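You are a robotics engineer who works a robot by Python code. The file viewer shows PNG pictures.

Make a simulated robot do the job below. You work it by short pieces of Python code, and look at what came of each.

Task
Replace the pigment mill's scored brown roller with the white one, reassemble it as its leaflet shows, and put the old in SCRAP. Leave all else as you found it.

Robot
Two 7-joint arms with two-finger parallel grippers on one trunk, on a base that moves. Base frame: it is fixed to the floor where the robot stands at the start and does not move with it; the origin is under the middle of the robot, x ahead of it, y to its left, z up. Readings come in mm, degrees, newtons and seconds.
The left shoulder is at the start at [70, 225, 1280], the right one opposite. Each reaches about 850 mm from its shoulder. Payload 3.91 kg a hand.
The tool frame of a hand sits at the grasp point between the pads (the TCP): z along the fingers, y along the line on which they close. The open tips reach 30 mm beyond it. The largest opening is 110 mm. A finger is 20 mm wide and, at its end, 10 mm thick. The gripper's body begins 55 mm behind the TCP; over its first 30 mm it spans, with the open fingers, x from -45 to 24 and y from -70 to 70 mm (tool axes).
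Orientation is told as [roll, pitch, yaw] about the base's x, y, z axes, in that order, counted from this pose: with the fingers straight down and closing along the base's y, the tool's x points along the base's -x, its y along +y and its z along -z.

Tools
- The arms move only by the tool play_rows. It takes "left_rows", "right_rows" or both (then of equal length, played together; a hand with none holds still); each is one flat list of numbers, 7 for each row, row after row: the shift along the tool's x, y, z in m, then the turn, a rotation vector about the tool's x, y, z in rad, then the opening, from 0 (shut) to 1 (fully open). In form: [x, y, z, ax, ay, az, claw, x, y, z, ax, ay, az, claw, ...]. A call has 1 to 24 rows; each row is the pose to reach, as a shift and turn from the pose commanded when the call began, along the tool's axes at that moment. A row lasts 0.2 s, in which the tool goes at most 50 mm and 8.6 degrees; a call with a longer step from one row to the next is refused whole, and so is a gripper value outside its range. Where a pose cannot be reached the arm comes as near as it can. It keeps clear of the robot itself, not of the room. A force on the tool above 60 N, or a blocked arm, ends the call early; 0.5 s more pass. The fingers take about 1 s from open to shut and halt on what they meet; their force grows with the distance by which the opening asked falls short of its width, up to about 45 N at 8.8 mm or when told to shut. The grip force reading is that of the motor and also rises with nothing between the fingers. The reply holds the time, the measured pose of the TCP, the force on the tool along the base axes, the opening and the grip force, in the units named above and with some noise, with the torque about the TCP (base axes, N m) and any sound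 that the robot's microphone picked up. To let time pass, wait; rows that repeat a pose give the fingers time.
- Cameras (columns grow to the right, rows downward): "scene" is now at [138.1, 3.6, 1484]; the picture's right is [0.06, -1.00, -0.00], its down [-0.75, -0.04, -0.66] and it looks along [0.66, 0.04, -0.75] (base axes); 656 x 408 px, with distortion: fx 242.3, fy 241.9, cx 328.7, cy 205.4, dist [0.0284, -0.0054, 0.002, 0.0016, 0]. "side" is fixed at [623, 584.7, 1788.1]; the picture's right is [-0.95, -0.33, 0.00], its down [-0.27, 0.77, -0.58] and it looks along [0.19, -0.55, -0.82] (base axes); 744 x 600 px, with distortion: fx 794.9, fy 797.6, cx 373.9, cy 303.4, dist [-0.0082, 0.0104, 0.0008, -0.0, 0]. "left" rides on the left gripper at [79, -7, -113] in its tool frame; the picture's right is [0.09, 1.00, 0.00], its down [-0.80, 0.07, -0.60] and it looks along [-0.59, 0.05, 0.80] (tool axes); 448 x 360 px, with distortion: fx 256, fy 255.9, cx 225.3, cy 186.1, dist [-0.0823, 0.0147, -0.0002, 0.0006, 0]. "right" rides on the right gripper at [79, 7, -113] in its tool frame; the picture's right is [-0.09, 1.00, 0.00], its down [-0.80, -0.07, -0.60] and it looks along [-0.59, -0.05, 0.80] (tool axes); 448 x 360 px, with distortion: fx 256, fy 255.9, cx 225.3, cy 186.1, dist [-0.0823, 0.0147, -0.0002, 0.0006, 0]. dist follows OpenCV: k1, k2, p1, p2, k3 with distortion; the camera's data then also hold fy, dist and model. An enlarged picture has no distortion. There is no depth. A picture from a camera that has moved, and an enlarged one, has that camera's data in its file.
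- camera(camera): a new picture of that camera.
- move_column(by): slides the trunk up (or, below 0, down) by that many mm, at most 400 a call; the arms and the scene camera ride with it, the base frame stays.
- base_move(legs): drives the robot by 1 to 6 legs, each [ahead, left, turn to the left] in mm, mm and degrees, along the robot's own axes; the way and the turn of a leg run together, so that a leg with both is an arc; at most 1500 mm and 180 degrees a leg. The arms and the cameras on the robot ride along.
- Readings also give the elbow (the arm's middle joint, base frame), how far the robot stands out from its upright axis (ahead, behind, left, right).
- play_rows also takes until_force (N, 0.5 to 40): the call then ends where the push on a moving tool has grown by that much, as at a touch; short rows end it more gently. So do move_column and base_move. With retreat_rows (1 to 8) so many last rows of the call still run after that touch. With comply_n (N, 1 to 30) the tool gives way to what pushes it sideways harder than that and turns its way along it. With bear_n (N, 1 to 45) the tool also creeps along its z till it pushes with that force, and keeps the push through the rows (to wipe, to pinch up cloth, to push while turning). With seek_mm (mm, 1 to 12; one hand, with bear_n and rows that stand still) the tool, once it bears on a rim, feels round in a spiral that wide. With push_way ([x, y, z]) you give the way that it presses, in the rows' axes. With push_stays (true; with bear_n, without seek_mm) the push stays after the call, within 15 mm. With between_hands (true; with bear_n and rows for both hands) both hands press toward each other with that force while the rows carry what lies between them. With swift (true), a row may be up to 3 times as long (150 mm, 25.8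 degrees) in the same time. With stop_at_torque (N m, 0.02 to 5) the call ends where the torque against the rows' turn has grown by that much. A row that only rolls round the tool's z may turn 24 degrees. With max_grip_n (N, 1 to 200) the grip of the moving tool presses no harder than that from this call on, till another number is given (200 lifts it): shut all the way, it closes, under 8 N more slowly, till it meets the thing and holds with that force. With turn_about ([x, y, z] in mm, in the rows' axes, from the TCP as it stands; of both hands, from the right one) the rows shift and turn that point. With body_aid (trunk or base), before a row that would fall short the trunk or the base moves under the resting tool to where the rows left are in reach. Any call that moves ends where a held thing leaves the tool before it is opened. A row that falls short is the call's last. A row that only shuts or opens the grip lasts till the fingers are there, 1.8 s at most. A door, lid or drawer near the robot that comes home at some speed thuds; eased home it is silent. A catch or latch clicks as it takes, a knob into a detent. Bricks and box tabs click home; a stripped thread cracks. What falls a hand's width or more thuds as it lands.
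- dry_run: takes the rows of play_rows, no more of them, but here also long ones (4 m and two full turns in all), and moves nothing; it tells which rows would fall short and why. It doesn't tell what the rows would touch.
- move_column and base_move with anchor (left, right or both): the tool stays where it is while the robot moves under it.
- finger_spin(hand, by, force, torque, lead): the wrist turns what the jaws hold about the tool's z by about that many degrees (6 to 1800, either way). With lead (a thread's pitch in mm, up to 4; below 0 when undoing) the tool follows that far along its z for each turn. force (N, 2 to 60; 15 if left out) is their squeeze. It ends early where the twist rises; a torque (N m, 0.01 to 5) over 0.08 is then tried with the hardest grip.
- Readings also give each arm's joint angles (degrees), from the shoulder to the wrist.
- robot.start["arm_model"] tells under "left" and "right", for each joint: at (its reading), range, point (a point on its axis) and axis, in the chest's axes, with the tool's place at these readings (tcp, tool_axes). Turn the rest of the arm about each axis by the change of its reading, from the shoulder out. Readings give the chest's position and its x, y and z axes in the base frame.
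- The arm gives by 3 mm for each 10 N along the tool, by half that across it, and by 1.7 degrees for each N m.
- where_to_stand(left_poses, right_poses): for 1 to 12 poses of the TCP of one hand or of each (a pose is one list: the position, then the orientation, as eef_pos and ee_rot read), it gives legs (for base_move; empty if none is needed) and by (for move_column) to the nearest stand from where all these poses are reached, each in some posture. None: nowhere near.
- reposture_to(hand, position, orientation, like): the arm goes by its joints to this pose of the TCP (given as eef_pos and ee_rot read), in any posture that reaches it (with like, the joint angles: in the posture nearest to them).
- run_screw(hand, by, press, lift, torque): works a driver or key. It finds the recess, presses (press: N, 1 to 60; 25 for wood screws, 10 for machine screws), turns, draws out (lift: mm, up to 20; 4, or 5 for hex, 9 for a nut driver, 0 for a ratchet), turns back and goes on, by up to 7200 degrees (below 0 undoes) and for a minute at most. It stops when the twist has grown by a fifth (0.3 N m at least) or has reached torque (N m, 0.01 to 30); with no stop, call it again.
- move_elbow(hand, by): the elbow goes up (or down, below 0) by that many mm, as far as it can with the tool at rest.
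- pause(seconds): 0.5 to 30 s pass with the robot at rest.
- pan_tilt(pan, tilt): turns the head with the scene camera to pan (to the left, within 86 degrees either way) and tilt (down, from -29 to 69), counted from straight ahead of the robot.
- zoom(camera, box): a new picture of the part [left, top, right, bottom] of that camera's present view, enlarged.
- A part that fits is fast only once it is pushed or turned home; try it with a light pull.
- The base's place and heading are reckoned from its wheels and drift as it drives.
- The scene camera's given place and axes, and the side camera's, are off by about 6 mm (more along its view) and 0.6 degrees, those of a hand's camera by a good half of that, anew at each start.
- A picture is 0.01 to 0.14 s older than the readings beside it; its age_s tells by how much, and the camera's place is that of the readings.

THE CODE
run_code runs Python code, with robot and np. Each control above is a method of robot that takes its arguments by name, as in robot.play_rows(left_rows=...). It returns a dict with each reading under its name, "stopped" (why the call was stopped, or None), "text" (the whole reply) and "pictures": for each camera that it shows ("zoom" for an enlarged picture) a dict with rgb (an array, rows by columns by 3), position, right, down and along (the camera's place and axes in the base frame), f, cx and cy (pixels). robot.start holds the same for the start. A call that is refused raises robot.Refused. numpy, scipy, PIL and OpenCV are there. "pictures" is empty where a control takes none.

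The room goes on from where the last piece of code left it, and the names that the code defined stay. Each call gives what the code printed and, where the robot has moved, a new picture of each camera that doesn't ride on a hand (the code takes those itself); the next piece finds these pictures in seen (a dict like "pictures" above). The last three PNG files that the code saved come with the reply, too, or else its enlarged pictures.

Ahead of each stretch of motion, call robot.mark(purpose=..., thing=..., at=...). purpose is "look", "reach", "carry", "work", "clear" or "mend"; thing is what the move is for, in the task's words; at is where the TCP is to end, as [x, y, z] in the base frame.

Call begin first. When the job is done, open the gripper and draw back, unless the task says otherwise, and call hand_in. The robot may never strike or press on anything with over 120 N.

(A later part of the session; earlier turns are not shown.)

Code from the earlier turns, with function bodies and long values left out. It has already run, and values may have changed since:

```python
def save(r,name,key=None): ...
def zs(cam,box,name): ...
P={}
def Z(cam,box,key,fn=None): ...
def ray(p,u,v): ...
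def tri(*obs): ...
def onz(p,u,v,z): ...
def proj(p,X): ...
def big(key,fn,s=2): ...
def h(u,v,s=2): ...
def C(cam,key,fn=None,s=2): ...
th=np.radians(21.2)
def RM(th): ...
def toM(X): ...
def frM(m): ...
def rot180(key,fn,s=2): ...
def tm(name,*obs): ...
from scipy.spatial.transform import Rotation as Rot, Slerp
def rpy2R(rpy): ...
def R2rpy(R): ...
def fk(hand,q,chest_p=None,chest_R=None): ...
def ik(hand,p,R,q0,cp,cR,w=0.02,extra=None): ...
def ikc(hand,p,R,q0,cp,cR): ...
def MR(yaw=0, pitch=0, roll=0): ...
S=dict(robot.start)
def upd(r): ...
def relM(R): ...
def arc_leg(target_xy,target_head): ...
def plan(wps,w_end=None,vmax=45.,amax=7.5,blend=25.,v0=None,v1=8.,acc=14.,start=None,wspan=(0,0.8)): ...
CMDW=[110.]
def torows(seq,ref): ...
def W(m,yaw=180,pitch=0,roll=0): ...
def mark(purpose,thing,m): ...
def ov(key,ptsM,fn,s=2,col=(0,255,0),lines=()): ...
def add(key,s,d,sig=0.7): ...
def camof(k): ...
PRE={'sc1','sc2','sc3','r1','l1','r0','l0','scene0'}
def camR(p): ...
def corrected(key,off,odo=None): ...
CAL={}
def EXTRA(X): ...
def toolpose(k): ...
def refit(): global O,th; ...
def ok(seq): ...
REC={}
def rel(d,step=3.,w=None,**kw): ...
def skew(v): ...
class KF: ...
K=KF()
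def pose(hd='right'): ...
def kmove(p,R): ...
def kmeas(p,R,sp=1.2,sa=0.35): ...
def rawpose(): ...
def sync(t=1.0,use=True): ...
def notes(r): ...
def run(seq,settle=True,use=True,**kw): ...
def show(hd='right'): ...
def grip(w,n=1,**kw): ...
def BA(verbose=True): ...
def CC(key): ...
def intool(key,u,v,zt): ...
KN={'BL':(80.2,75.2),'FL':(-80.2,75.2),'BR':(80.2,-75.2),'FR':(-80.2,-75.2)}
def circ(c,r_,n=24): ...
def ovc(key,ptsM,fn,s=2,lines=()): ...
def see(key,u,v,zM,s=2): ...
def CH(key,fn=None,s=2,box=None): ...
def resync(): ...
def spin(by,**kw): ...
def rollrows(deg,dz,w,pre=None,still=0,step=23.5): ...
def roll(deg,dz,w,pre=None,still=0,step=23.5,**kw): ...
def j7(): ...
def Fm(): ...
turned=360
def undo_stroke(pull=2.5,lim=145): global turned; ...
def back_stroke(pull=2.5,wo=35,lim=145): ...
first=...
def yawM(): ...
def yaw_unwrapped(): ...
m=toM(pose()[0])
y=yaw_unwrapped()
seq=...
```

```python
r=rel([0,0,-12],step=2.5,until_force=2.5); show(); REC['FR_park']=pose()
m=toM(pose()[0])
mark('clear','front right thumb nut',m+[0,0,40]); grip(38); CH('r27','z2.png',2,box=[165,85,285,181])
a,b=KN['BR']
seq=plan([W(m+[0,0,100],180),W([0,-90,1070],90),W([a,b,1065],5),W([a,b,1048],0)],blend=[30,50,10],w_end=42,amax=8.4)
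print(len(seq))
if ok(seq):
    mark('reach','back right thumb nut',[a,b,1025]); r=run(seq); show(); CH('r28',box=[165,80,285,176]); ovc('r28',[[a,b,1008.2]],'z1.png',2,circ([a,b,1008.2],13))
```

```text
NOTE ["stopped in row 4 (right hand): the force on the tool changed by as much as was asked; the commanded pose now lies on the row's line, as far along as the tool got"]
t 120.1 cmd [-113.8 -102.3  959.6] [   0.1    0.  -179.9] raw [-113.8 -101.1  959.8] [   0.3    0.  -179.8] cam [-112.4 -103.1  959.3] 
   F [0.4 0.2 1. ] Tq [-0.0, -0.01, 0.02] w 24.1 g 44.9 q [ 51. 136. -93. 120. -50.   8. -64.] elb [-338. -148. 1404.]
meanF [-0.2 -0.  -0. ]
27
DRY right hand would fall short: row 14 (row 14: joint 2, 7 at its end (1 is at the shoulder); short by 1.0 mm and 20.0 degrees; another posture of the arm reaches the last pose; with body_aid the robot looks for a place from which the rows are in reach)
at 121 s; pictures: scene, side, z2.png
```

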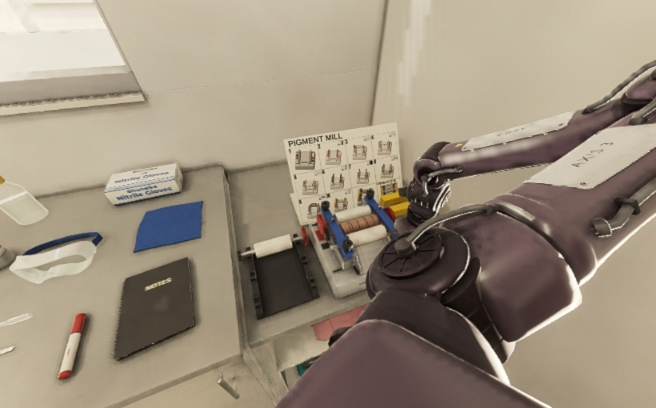

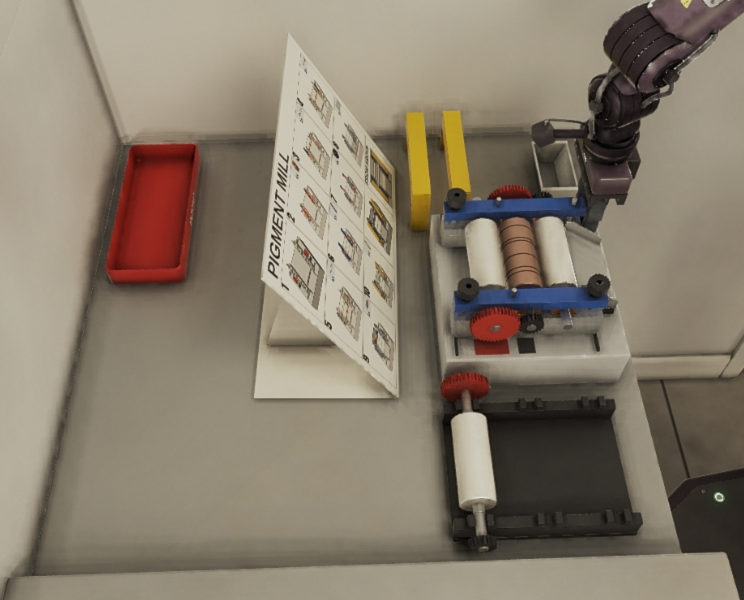

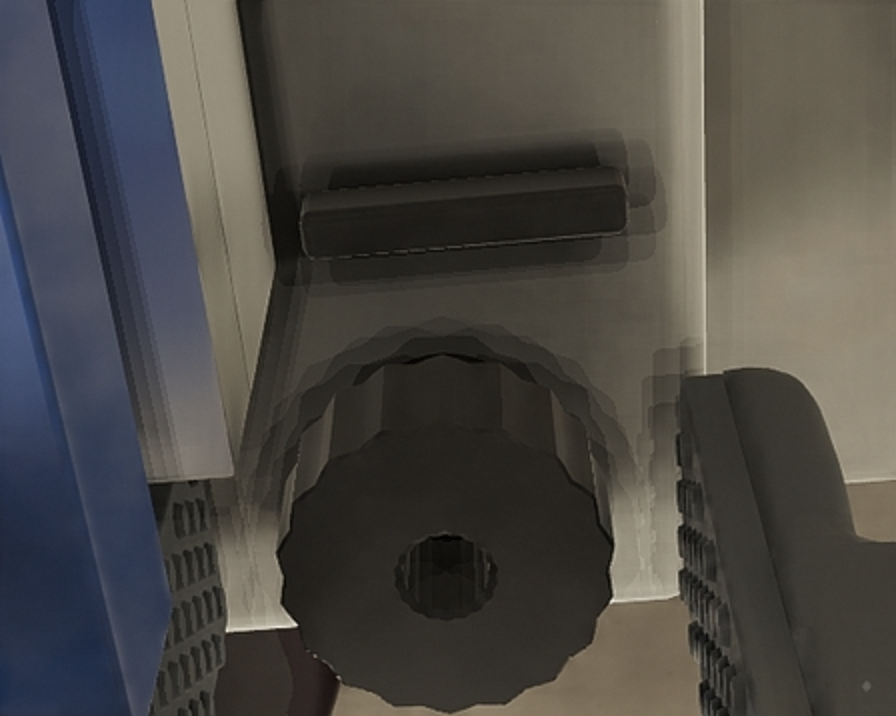

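```python
def torows(seq,ref):
    p0,Rr=ref; rows=[]; prev=np.zeros(3)
    for p,R,w in seq:
        rv=Rot.from_matrix(Rr.T@R).as_rotvec(); a=np.linalg.norm(rv)
        if a>1e-6:
            alt=rv/a*(a-2*np.pi)
            if np.linalg.norm(alt-prev)<np.linalg.norm(rv-prev): rv=alt
        prev=rv
        rows+=list(Rr.T@(p-p0)/1000)+list(rv)+[float(np.clip(w/110,0,1))]
    return [float(x) for x in rows]
seq=plan([W(m+[0,0,100],170),W([0,-90,1070],80),W([a,b,1065],5),W([a,b,1048],0)],blend=[30,50,10],w_end=42,amax=8.4)
print(len(seq))
if ok(seq):
    mark('reach','back right thumb nut',[a,b,1025]); r=run(seq); show(); CH('r28',box=[165,80,285,176]); ovc('r28',[[a,b,1008.2]],'z1.png',2,circ([a,b,1008.2],13))
```

```text
26
t 127.8 cmd [  80.4  -74.9 1047.5] [-0.  0.  0.] raw [  80.1  -74.3 1046.2] [-0.1  0.   0.1] cam [  81.5  -74.1 1047.1] 
   F [1.2 0.3 0.1] Tq [-0.0, 0.02, 0.01] w 41.6 g 0.0 q [ 21. 115. -46.  86. -69.  25. 116.] elb [-206. -105. 1389.]
at 128 s; pictures: scene, side, z1.png
```

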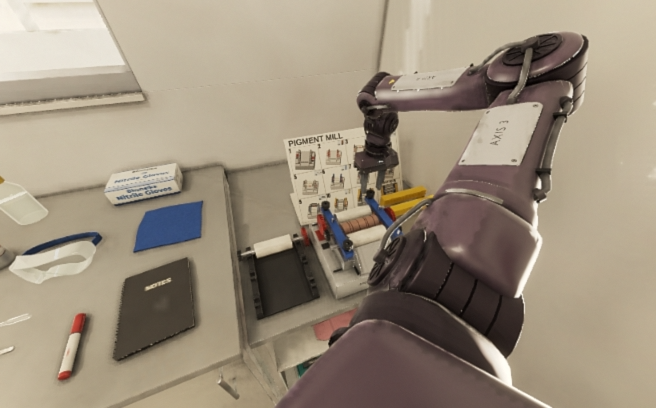

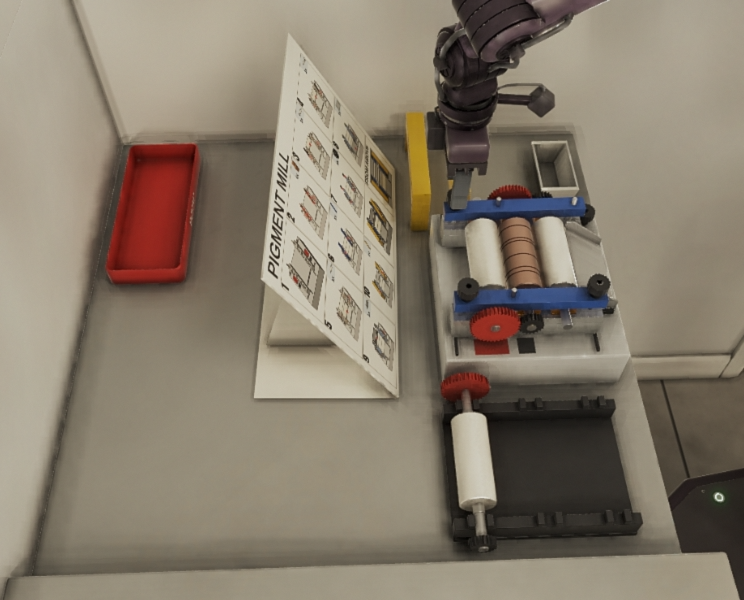

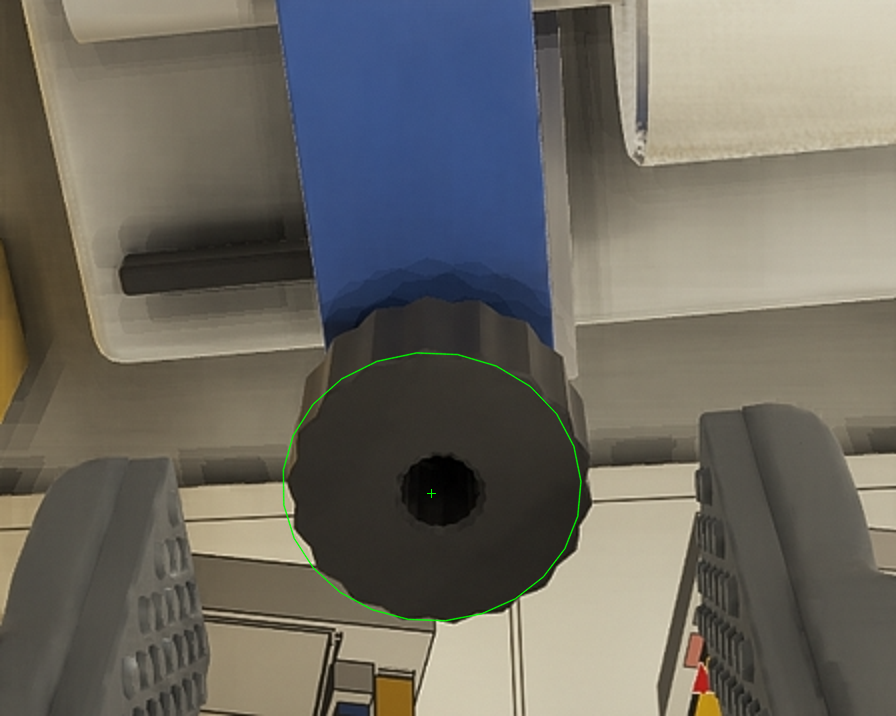

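```python
KPOS={'FR':np.array([-80.4,-75.8])}
def unscrew(name,k,yaw,label):
    global turned
    mark('reach',label,[k[0],k[1],1025.5])
    run(plan([W([k[0],k[1],1025.5],yaw)],vmax=20,v1=4,amax=8.4)); show(); KPOS[name]=toM(K.p)[:2]
    CH('k'+name+'0') if False else None
    mark('work',label,[k[0],k[1],1032]); turned=0
    for i in range(8):
        d=min(312,j7()+153); pull=2.5 if turned+d>3.3*360 else 0
        n=int(np.ceil(d/23.6)); rows=[0,0,0,0,0,0,0]
        fr=[(j+1)/n for j in range(n)]
        if i==0: fr=[6/d]+[(6+(d-6)*(j+1)/n)/d for j in range(n)]
        for j,f_ in enumerate(fr): rows+=[0,0,-(d/360*f_+pull*max(0,(j+1-len(fr)+4)/4))/1000,0,0,-np.radians(d*f_),0]
        if pull: rows+=rows[-7:]*2
        r=upd(robot.play_rows(right_rows=[float(x) for x in rows])); CMDW[0]=0; notes(r)
        if r['stopped']: resync(); return False
        kmove(K.p-K.R[:,2]*(d/360+pull),K.R@RM(-np.radians(d))); turned+=d
        F=Fm() if pull else RM(th).T@np.array(S['right_force'])
        print('stroke',round(d),'total',round(turned/360,2),'F',F,'w',S['right_width'],'z',round(toM(K.p)[2],1),'raw',toM(S['right_eef_pos']),relM(rawpose()[1]),'q',np.round(S['right_joint angles']))
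        if pull and F[2]>-2.5: sync(use=False); return True
        if np.linalg.norm(F[:2])>14: return False
        r=roll(-min(312,153-j7()),-pull,35,pre=35,step=23.6)
        if r['stopped']: return False
    return False
k=see('r28',441,492,1008.2); print(k); add('r28',2,{'kBR':(441,492)},1.0)
print(unscrew('BR',k,-20,'back right thumb nut')); CH('r29','z2.png',2,box=[165,85,285,181])
```

```text
[  79.2  -75.3 1008.2]
t 128.9 cmd [  79.3  -75.2 1025.7] [  0.  -0. -20.] raw [  78.5  -74.5 1026.4] [ -0.   -0.1 -20.2] cam [  80.2  -74.5 1026.2] 
   F [-1.2 -0.5 -0.6] Tq [-0.0, -0.01, 0.0] w 41.6 g 0.1 q [ 25. 112. -49.  86. -69.  22. 135.] elb [-201. -110. 1375.]
stroke 288 total 0.8 F [ 0.  -2.3  2.8] w 23.0 z 1026.5 raw [  78.4  -75.8 1027.4] [ -0.2  -0.1 -91.2] q [ -24.  141.  -56.   94.    1.   41. -113.]
stroke 266 total 1.54 F [-0.2 -1.4  0.3] w 23.1 z 1027.3 raw [  78.3  -76.  1027.9] [ -0.1   0.1 -92.1] q [ -23.  141.  -56.   94.    0.   41. -113.]
stroke 266 total 2.28 F [-0.5 -2.   0.6] w 23.7 z 1028.0 raw [  79.2  -75.2 1027.8] [ -0.1   0.1 -92. ] q [ -22.  140.  -56.   94.   -2.   42. -114.]
stroke 267 total 3.02 F [-0.3 -1.1  0.7] w 24.0 z 1028.7 raw [  79.9  -74.2 1029.5] [ -0.2   0.1 -92.2] q [ -22.  140.  -55.   94.   -2.   41. -114.]
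stroke 267 total 3.76 F [ 0.8 -2.  -6.8] w 24.2 z 1032.0 raw [  79.9  -74.1 1030. ] [  0.1  -0.1 -92.3] q [ -21.  140.  -55.   94.   -3.   41. -114.]
stroke 267 total 4.5 F [-0.2 -0.2 -0.3] w 24.4 z 1032.7 raw [  78.8  -74.3 1031.8] [ -0.1  -0.1 -92.5] q [ -20.  140.  -55.   94.   -5.   42. -115.]
True
at 170 s; pictures: scene, side, z2.png
```

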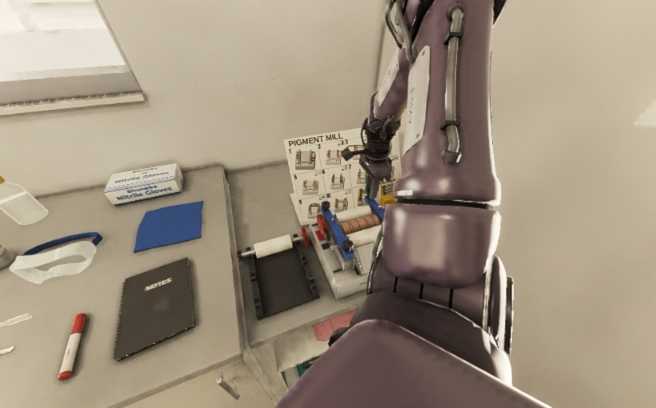

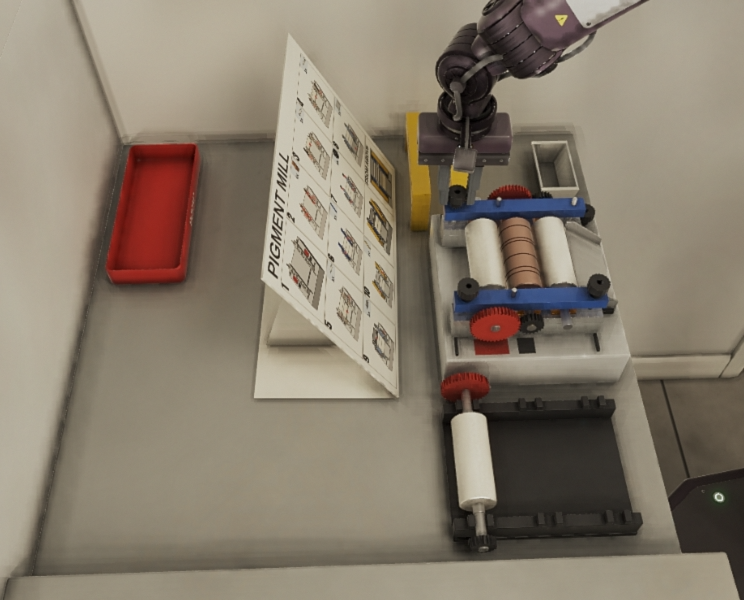

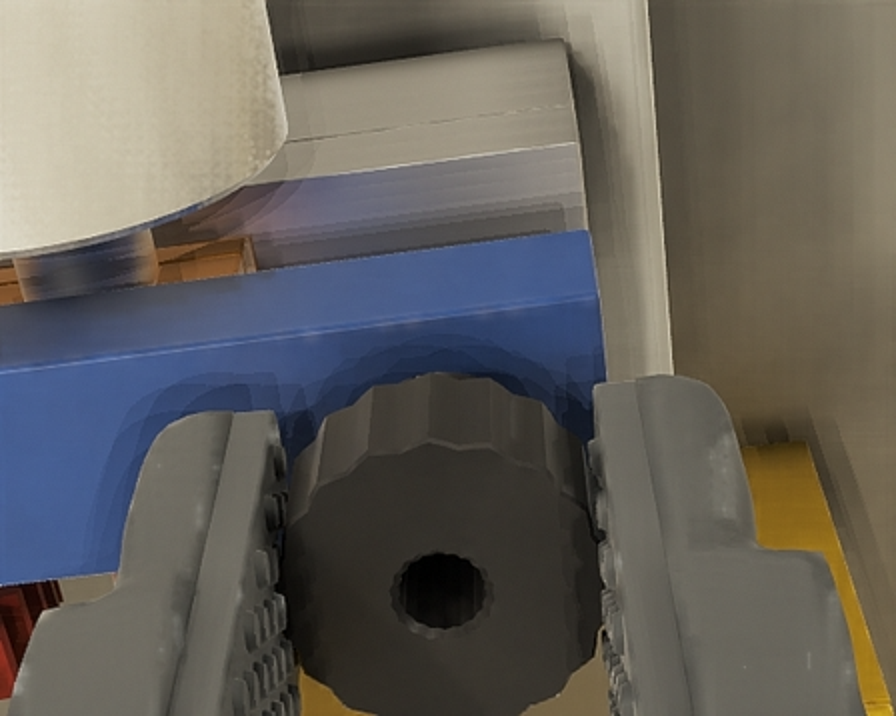

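```python
m=toM(pose()[0]); y=yawM(); REC['BR_off']=pose()
seq=plan([W(m+[0,0,25],y),W([0,-170,1055],215),W([-40,-198,1000],180),W([-40,-198,897],180)],blend=[12,40,30],v0=4,amax=8.4,v1=5)
if ok(seq):
    mark('carry','back right thumb nut',[-40,-198,890]); r=run(seq); show()
    r=rel([0,0,-14],step=2.5,until_force=2.5); show(); REC['BR_park']=pose(); CH('r30','z1.png',2)
    if r['stopped']:
        m=toM(pose()[0]); mark('clear','back right thumb nut',m+[0,0,40]); grip(38); CH('r31','z2.png',2,box=[165,85,285,181])
        a,b=KN['BL']
        seq=plan([W(m+[0,0,150],150),W([20,-60,1085],75),W([a,b,1070],12),W([a,b,1048],10)],blend=[40,60,12],w_end=42,amax=8.4)
        if ok(seq):
            mark('reach','back left thumb nut',[a,b,1025]); r=run(seq); show(); CH('r32',box=[165,80,285,176]); ovc('r32',[[a,b,1008.2]],'z3.png',2,circ([a,b,1008.2],13))
```

```text
t 173.4 cmd [ -39.7 -198.   896.8] [  0.    0.1 180. ] raw [ -40.1 -197.5  897.1] [  0.1   0.1 179.8] cam [ -38.6 -198.3  896.2] 
   F [ 0.6 -1.2  0. ] Tq [-0.03, 0.01, -0.02] w 24.4 g 45.3 q [ 18. 117. -89.  91. -20.  24. -59.] elb [-212. -110. 1392.]
NOTE ["stopped in row 6 (right hand): the force on the tool changed by as much as was asked; the commanded pose now lies on the row's line, as far along as the tool got"]
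t 175.0 cmd [ -39.6 -198.   888.2] [  0.    0.1 180. ] raw [ -39.8 -198.   888.8] [  0.1   0.1 179.9] cam [ -39.2 -198.1  887.3] 
   F [ 0.8 -0.6 -0.2] Tq [-0.03, -0.02, 0.0] w 24.4 g 44.9 q [ 17. 116. -90.  90. -19.  24. -59.] elb [-206. -110. 1386.]
meanF [-0.4 -0.   0.1]
t 181.2 cmd [  80.1   75.6 1047.4] [-0.   0.1 10. ] raw [  79.4   76.8 1047.5] [ 0.   0.2 10. ] cam [  80.    76.3 1046.3] 
   F [0.6 0.2 1.2] Tq [0.03, 0.01, 0.0] w 41.6 g 0.0 q [ -4. 115. -14.  97. -68.  22. 129.] elb [-163.  -69. 1398.]
at 181 s; pictures: scene, side, z1.png, z2.png, z3.png
```

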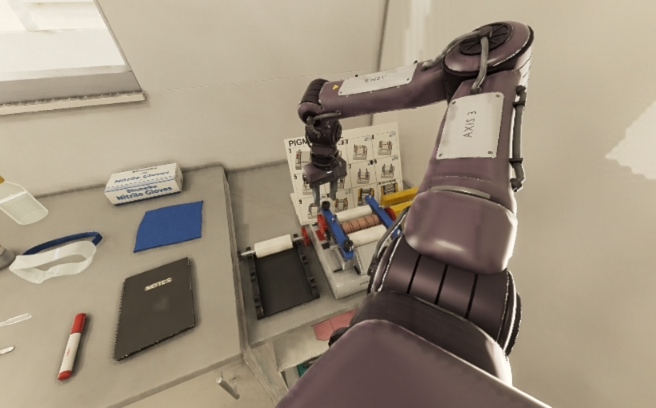

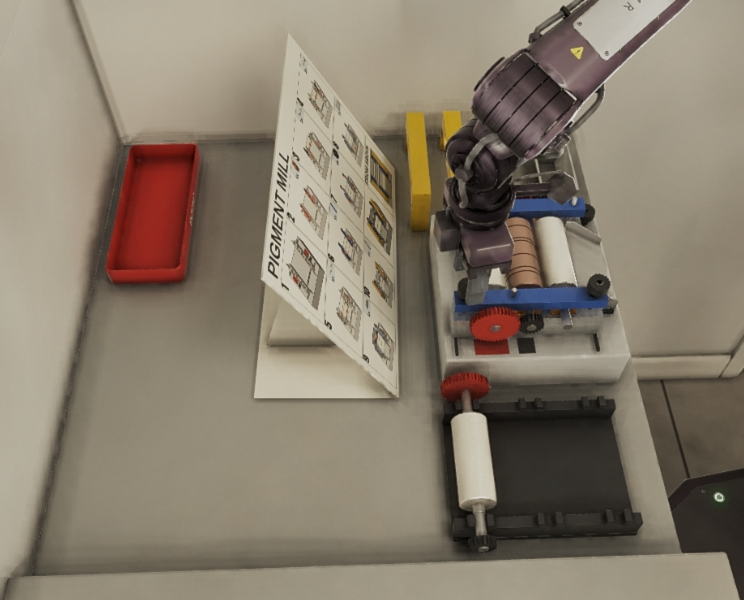

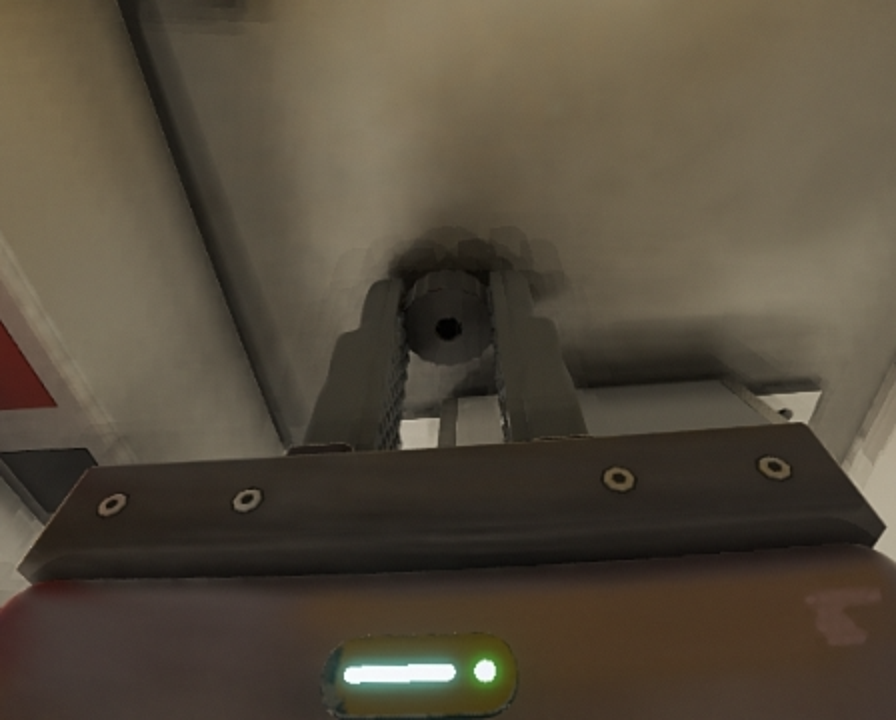

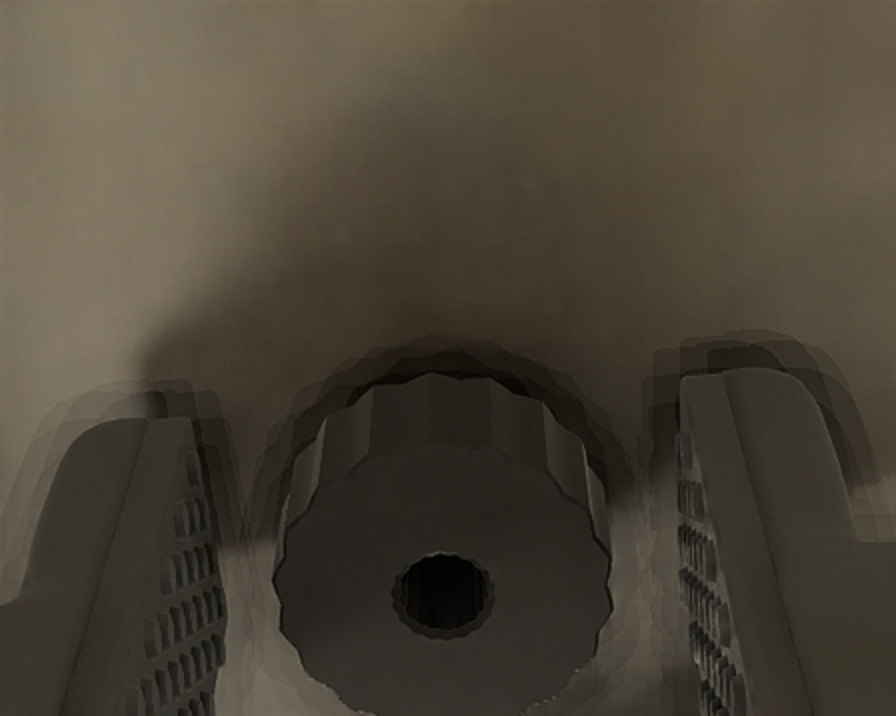

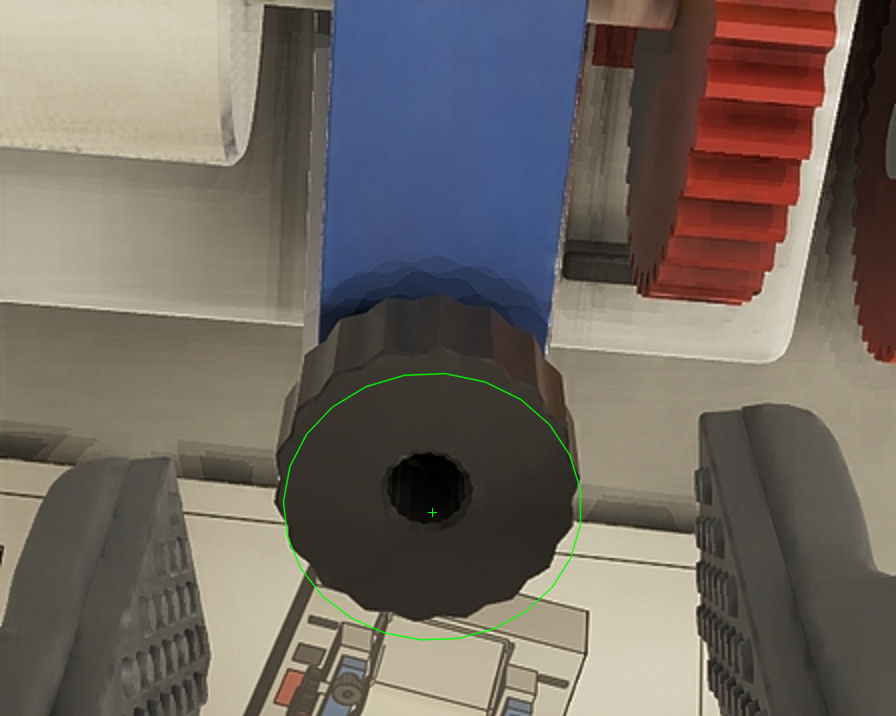

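```python
k=see('r32',427,490,1008.2); print(k); add('r32',2,{'kBL':(427,490)},1.0)
print(unscrew('BL',k,-8,'back left thumb nut')); CH('r33','z2.png',2,box=[165,85,285,181])
```

```text
[  78.9   73.8 1008.2]
t 183.1 cmd [  79.    73.5 1025.4] [-0.  0. -8.] raw [  78.4   72.  1024.7] [-0.1  0.1 -7.9] cam [  79.8   72.8 1025.3] 
   F [-0.3 -0.4  0. ] Tq [0.01, 0.01, -0.02] w 41.6 g 0.0 q [ -4. 110. -14.  97. -70.  18. 146.] elb [-162.  -74. 1378.]
stroke 298 total 0.83 F [2.3 2.  0. ] w 24.6 z 1026.2 raw [  78.6   74.7 1026.4] [  0.   -0.2 -69.6] q [ -17.  136.  -27.  102.  -33.   33. -135.]
stroke 289 total 1.63 F [2.  4.9 0.4] w 23.2 z 1027.0 raw [  78.2   74.3 1025.7] [  0.2   0.  -68.7] q [ -16.  134.  -26.  102.  -36.   32. -137.]
stroke 289 total 2.43 F [ 1.1  4.1 -0.2] w 24.7 z 1027.8 raw [  77.9   76.  1027. ] [  0.1   0.1 -69.6] q [ -16.  134.  -27.  102.  -34.   32. -136.]
stroke 290 total 3.24 F [1.9 2.2 0.5] w 23.0 z 1028.6 raw [  79.4   75.7 1028.9] [  0.   -0.1 -69.5] q [ -17.  135.  -27.  102.  -34.   33. -135.]
stroke 289 total 4.04 F [ 1.7  2.2 -0.3] w 24.6 z 1031.9 raw [  78.5   74.2 1032.9] [  0.1   0.1 -69.1] q [ -15.  134.  -26.  102.  -37.   32. -137.]
True
at 218 s; pictures: scene, side, z2.png
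```

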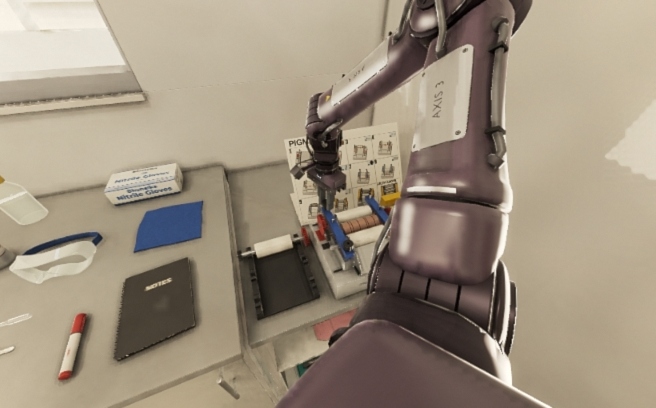

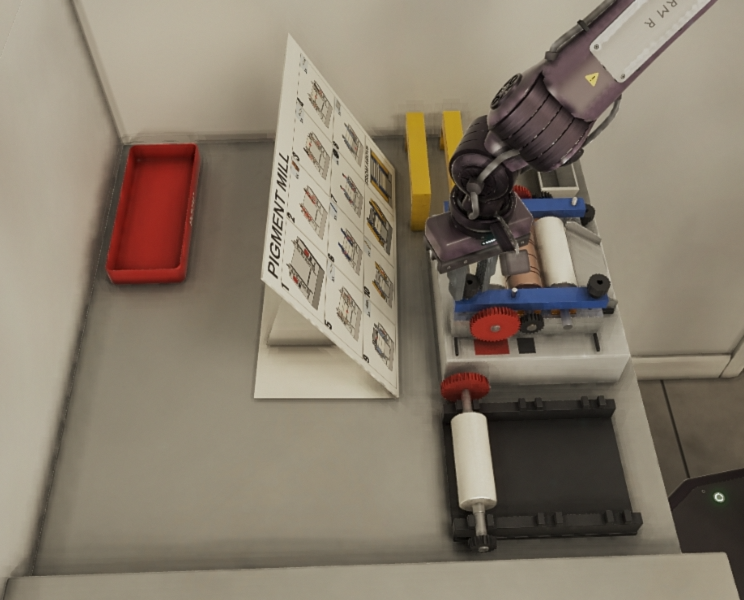

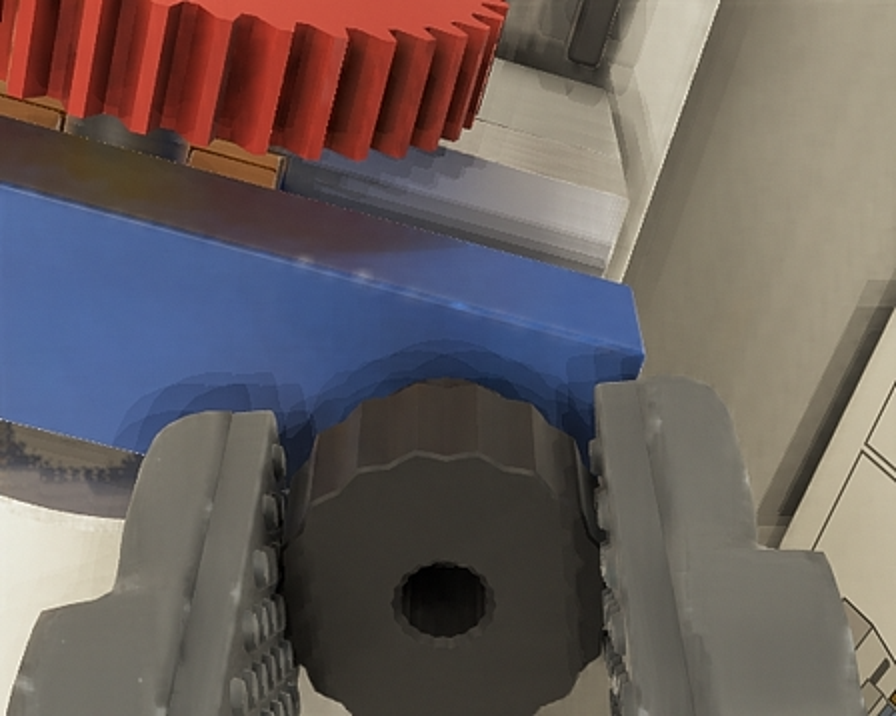

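```python
KPOS['BL']=np.array([79.4,74.3])
m=toM(pose()[0]); y=yawM(); REC['BL_off']=pose()
seq=plan([W(m+[0,0,25],y),W([30,170,1058],235),W([0,225,1000],200),W([0,225,902],200)],blend=[12,40,30],v0=4,amax=8.4,v1=5)
if ok(seq):
    mark('carry','back left thumb nut',[0,225,893]); r=run(seq); show()
    r=rel([0,0,-16],step=2.5,until_force=2.5); show(); REC['BL_park']=pose(); CH('r34','z1.png',3)
    if r['stopped']:
        m=toM(pose()[0]); mark('clear','back left thumb nut',m+[0,0,40]); grip(38); CH('r35','z2.png',2,box=[165,85,285,181])
        a,b=KN['FL']
        seq=plan([W(m+[0,0,150],150),W([-50,140,1075],80),W([a,b,1068],28),W([a,b,1048],25)],blend=[40,40,12],w_end=42,amax=8.4)
        if ok(seq):
            mark('reach','front left thumb nut',[a,b,1025]); r=run(seq); show(); CH('r36',box=[165,80,285,176]); ovc('r36',[[a,b,1008.2]],'z3.png',2,circ([a,b,1008.2],13))
```

```text
t 222.1 cmd [ -0.2 225.3 901.7] [  -0.   -0. -160.] raw [ -1.9 225.5 901. ] [  -0.2   -0.1 -160.1] cam [  0.3 226.1 901.1] 
   F [-0.5 -0.4  0.4] Tq [0.01, -0.01, 0.03] w 24.6 g 45.3 q [-52. 127.  13. 108. -41.   8. -27.] elb [ -85.   42. 1375.]
NOTE ["stopped in row 5 (right hand): the force on the tool changed by as much as was asked; the commanded pose now lies on the row's line, as far along as the tool got"]
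t 223.6 cmd [ -0.1 225.1 895.4] [  -0.   -0. -160.] raw [ -0.4 224.4 895.5] [  -0.2   -0.1 -160.1] cam [  0.5 224.4 895.3] 
   F [ 0.7 -0.1  0.8] Tq [0.03, -0.01, 0.01] w 24.6 g 44.6 q [-53. 127.  13. 108. -40.   8. -27.] elb [ -87.   44. 1372.]
meanF [0.2 0.  0.2]
t 230.4 cmd [ -80.1   75.5 1048.3] [-0.  0. 25.] raw [ -80.7   75.6 1049.4] [-0.  -0.1 24.9] cam [ -79.    76.8 1048.3] 
   F [-0.2 -0.2  0. ] Tq [-0.01, 0.0, 0.0] w 41.8 g 0.1 q [ 35. 127. -48. 135. -64.  16. 128.] elb [-266. -121. 1426.]
at 230 s; pictures: scene, side, z1.png, z2.png, z3.png
```

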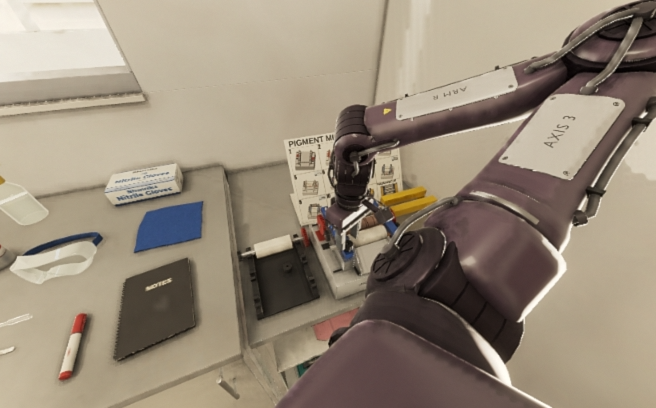

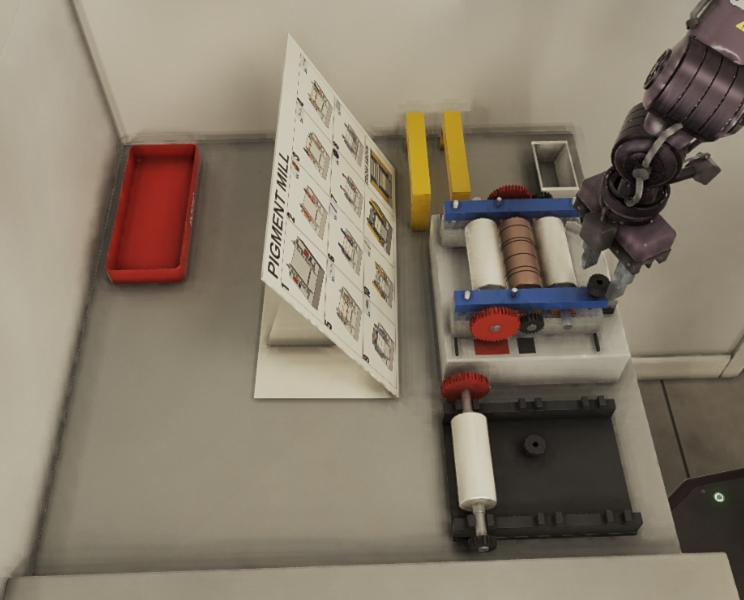

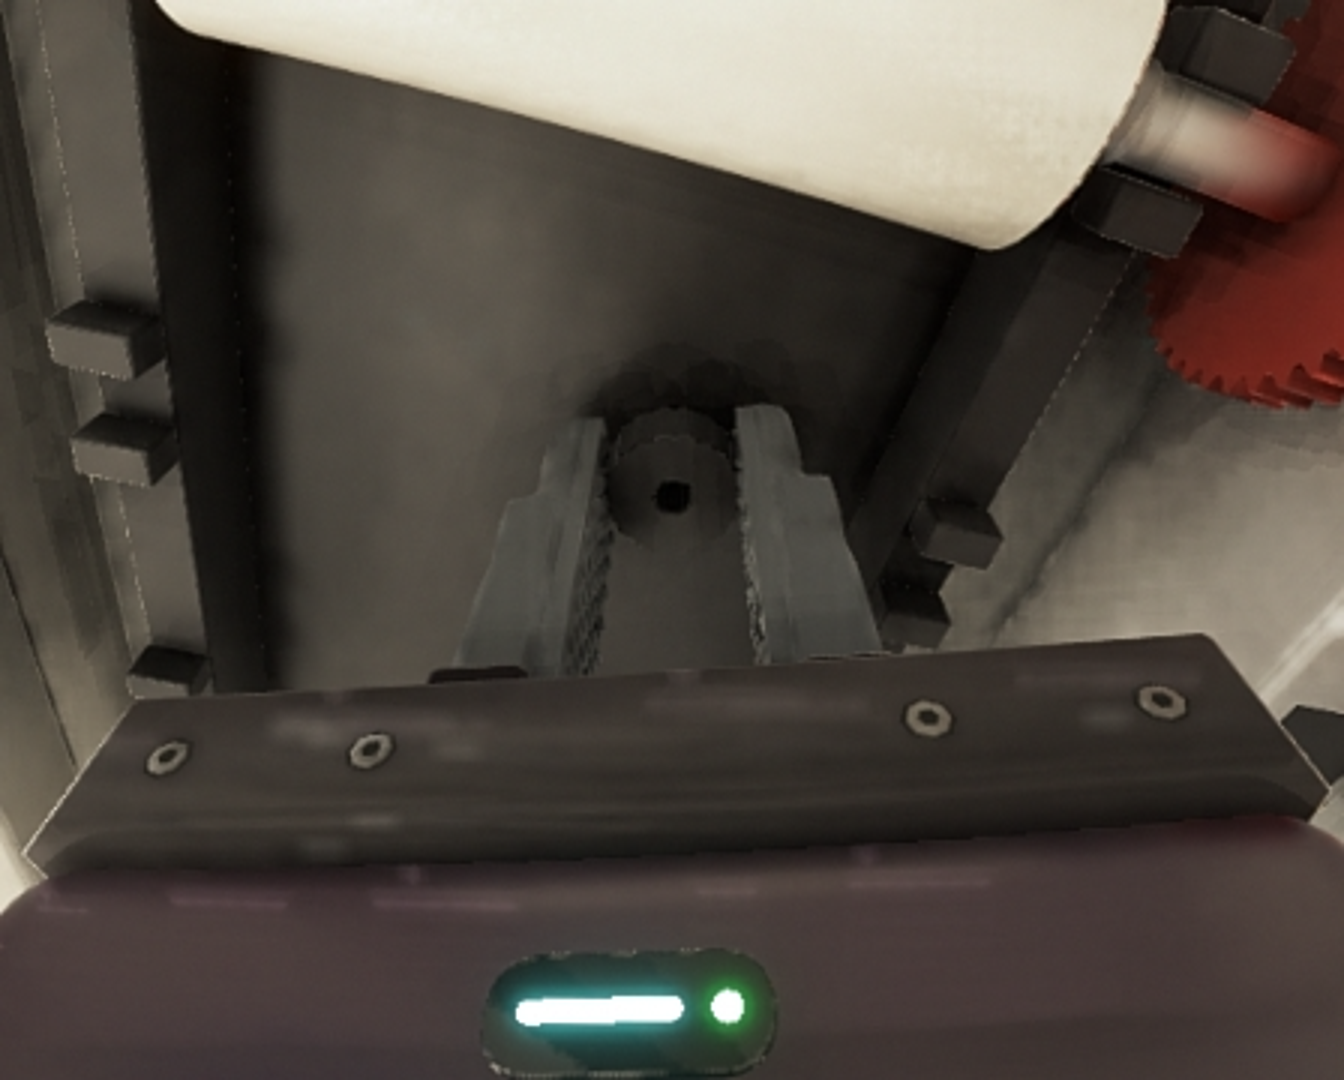

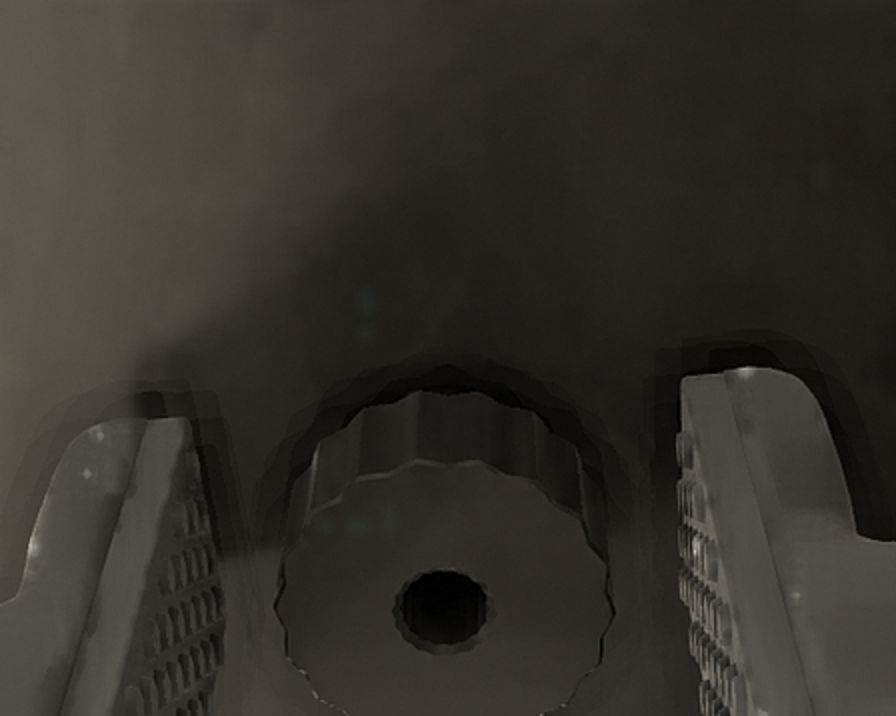

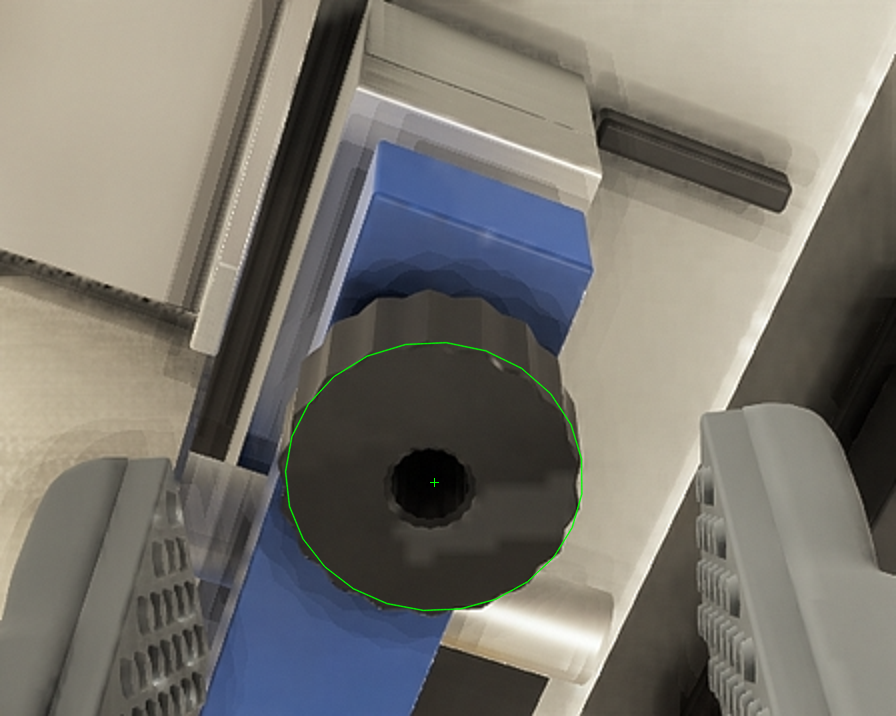

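```python
k=see('r36',430,487,1008.2); print(k); add('r36',2,{'kFL':(430,487)},1.0)
k=0.6*k+0.4*np.array([-80.5,75,1008.2])
print(unscrew('FL',k,3,'front left thumb nut')); CH('r37','z2.png',2,box=[165,85,285,181])
```

```text
[ -80.7   73.7 1008.2]
t 231.5 cmd [ -80.6   74.5 1025.5] [-0.  0.  3.] raw [ -80.4   75.7 1025.7] [-0.1  0.1  3. ] cam [ -80.3   75.6 1025.2] 
   F [0.7 0.3 0. ] Tq [0.01, -0.03, 0.03] w 41.8 g 0.1 q [ 35. 124. -52. 134. -63.  12. 149.] elb [-255. -124. 1414.]
stroke 302 total 0.84 F [ 0.7 -1.6  0.4] w 24.9 z 1026.3 raw [ -80.9   74.4 1025.7] [ -0.1   0.1 -54.7] q [  17.  135.  -45.  135.  -46.   16. -149.]
stroke 301 total 1.68 F [-1.2  1.8 -0.2] w 23.6 z 1027.2 raw [ -81.2   74.4 1027.1] [  0.    0.  -55.7] q [  18.  135.  -46.  135.  -46.   16. -148.]
stroke 301 total 2.51 F [-0.8 -2.4  0. ] w 24.1 z 1028.0 raw [ -80.6   74.1 1027.2] [  0.   -0.1 -55.7] q [  17.  135.  -45.  136.  -46.   16. -148.]
stroke 301 total 3.35 F [-0.9  2.  -6.1] w 24.7 z 1031.4 raw [ -81.1   74.6 1028.4] [ -0.1  -0.1 -55. ] q [  18.  135.  -45.  136.  -46.   16. -148.]
stroke 301 total 4.19 F [-0.1  0.3 -0. ] w 23.2 z 1032.2 raw [ -80.6   75.  1032.1] [ -0.1   0.1 -55.2] q [  18.  136.  -45.  135.  -46.   17. -148.]
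True
at 266 s; pictures: scene, side, z2.png
```

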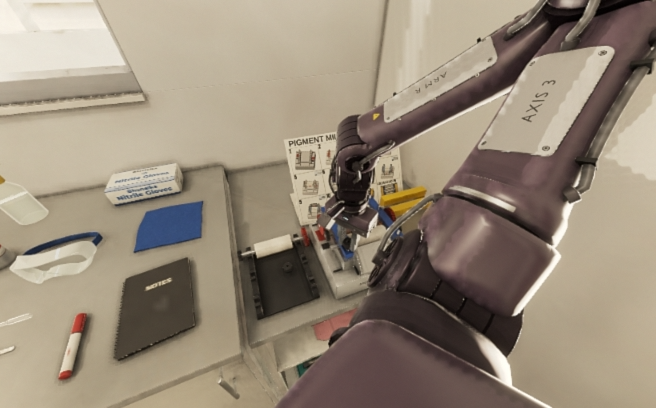

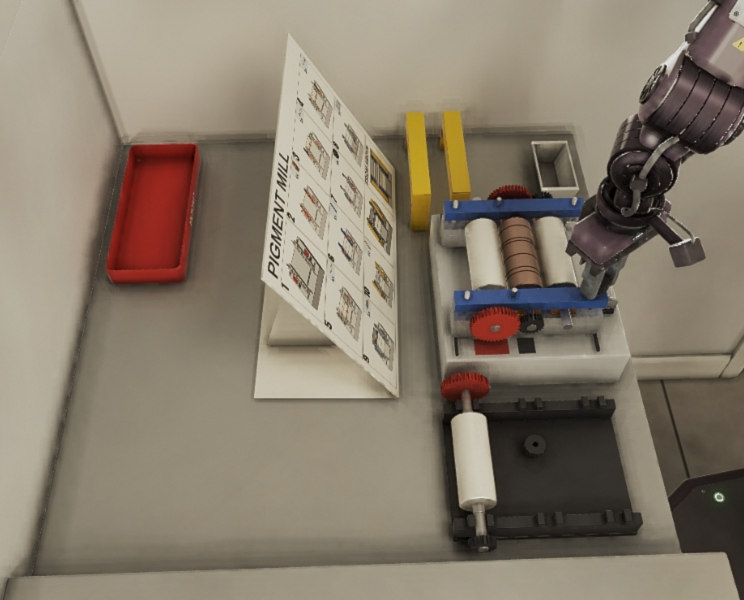

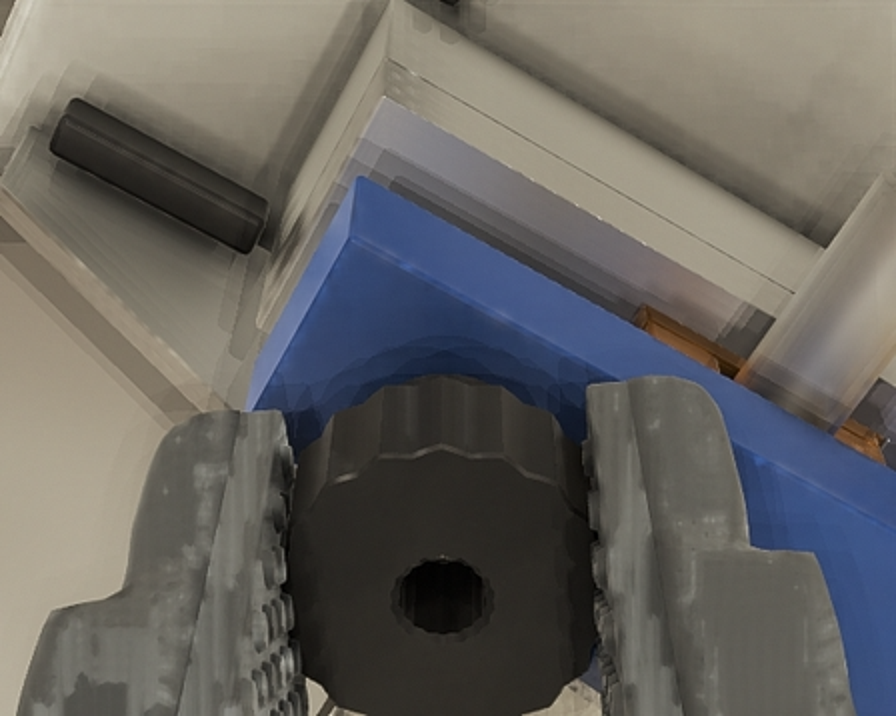

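```python
m=toM(pose()[0]); y=yawM(); REC['FL_off']=pose()
seq=plan([W(m+[0,0,25],y),W([-114,102,1050],215),W([-114,102,1005],180),W([-114,102,965],180)],blend=[12,20,10],v0=4,amax=8.4,v1=5)
if ok(seq):
    mark('carry','front left thumb nut',[-114,102,958]); r=run(seq); show()
    r=rel([0,0,-13],step=2.5,until_force=2.5); show(); REC['FL_park']=pose(); CH('r38','z1.png',3)
    if r['stopped']:
        m=toM(pose()[0]); mark('clear','front left thumb nut',m+[0,0,40]); grip(38); CH('r39','z2.png',2,box=[165,85,285,181])
def triM(*obs):
    o=[(CC(k),*h(u,v,s)) if camof(k)=='right' else (corrected(k,CAL[camof(k)],CAL['odo'] if (k in PRE or camof(k)=='side') else None),*h(u,v,s)) for k,u,v,s in obs]
    X,e=tri(*o); return toM(X),e
print('apron top front',triM(('r19',213,398,2),('r26',310,412,3),('r25',410,133,2)))
print('apron top rear',triM(('r19',197,303,2),('r26',289,350,3),('r25',510,110,2)))
print('barR front inner top',triM(('r26',396,551,3),('r25',255,347,2),('r21',480,250,2)))
print('barR front outer top',triM(('r26',543,543,3),('r21',247,353,2)))
print('stud top',triM(('r26',420,487,3),('side0',575.5,201,1)))
Z('side',[440,270,630,365],'sd6'); big('sd6','z3.png',2)
```

```text
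t 270.0 cmd [-114.3  101.9  964.9] [ -0.  -0. 180.] raw [-115.5  103.   964.7] [ -0.1  -0.1 179.8] cam [-114.5  100.9  964.6] 
   F [-0.1 -0.8  0.5] Tq [-0.03, 0.02, -0.02] w 23.2 g 44.6 q [ 27. 116. -55. 138. -56.  -2. -21.] elb [-221. -116. 1391.]
NOTE ["stopped in row 6 (right hand): the force on the tool changed by as much as was asked; the commanded pose now lies on the row's line, as far along as the tool got"]
t 271.6 cmd [-114.1  101.9  956.6] [ -0.   -0.  179.9] raw [-114.6  102.   956.8] [ -0.1  -0.2 179.8] cam [-113.   101.7  956.3] 
   F [ 0.3 -1.2 -0.2] Tq [0.05, 0.01, -0.01] w 23.2 g 46.0 q [ 27. 115. -56. 137. -56.  -3. -22.] elb [-213. -113. 1386.]
meanF [-0.1  0.2 -0.1]
apron top front (array([-79. , -54.2, 972.8]), [0.9, 0.4, 0.7])
apron top rear (array([-69.9, -54.1, 972. ]), [1.0, 0.4, 0.8])
barR front inner top (array([-94.5, -65.7, 986.4]), [0.3, 0.1, 0.3])
barR front outer top (array([-94.6, -86.9, 987.4]), [0.2, 0.2])
stud top (array([-81.8, -74.2, 990.8]), [0.6, 0.6])
at 272 s; pictures: scene, side, z1.png, z2.png, z3.png
```

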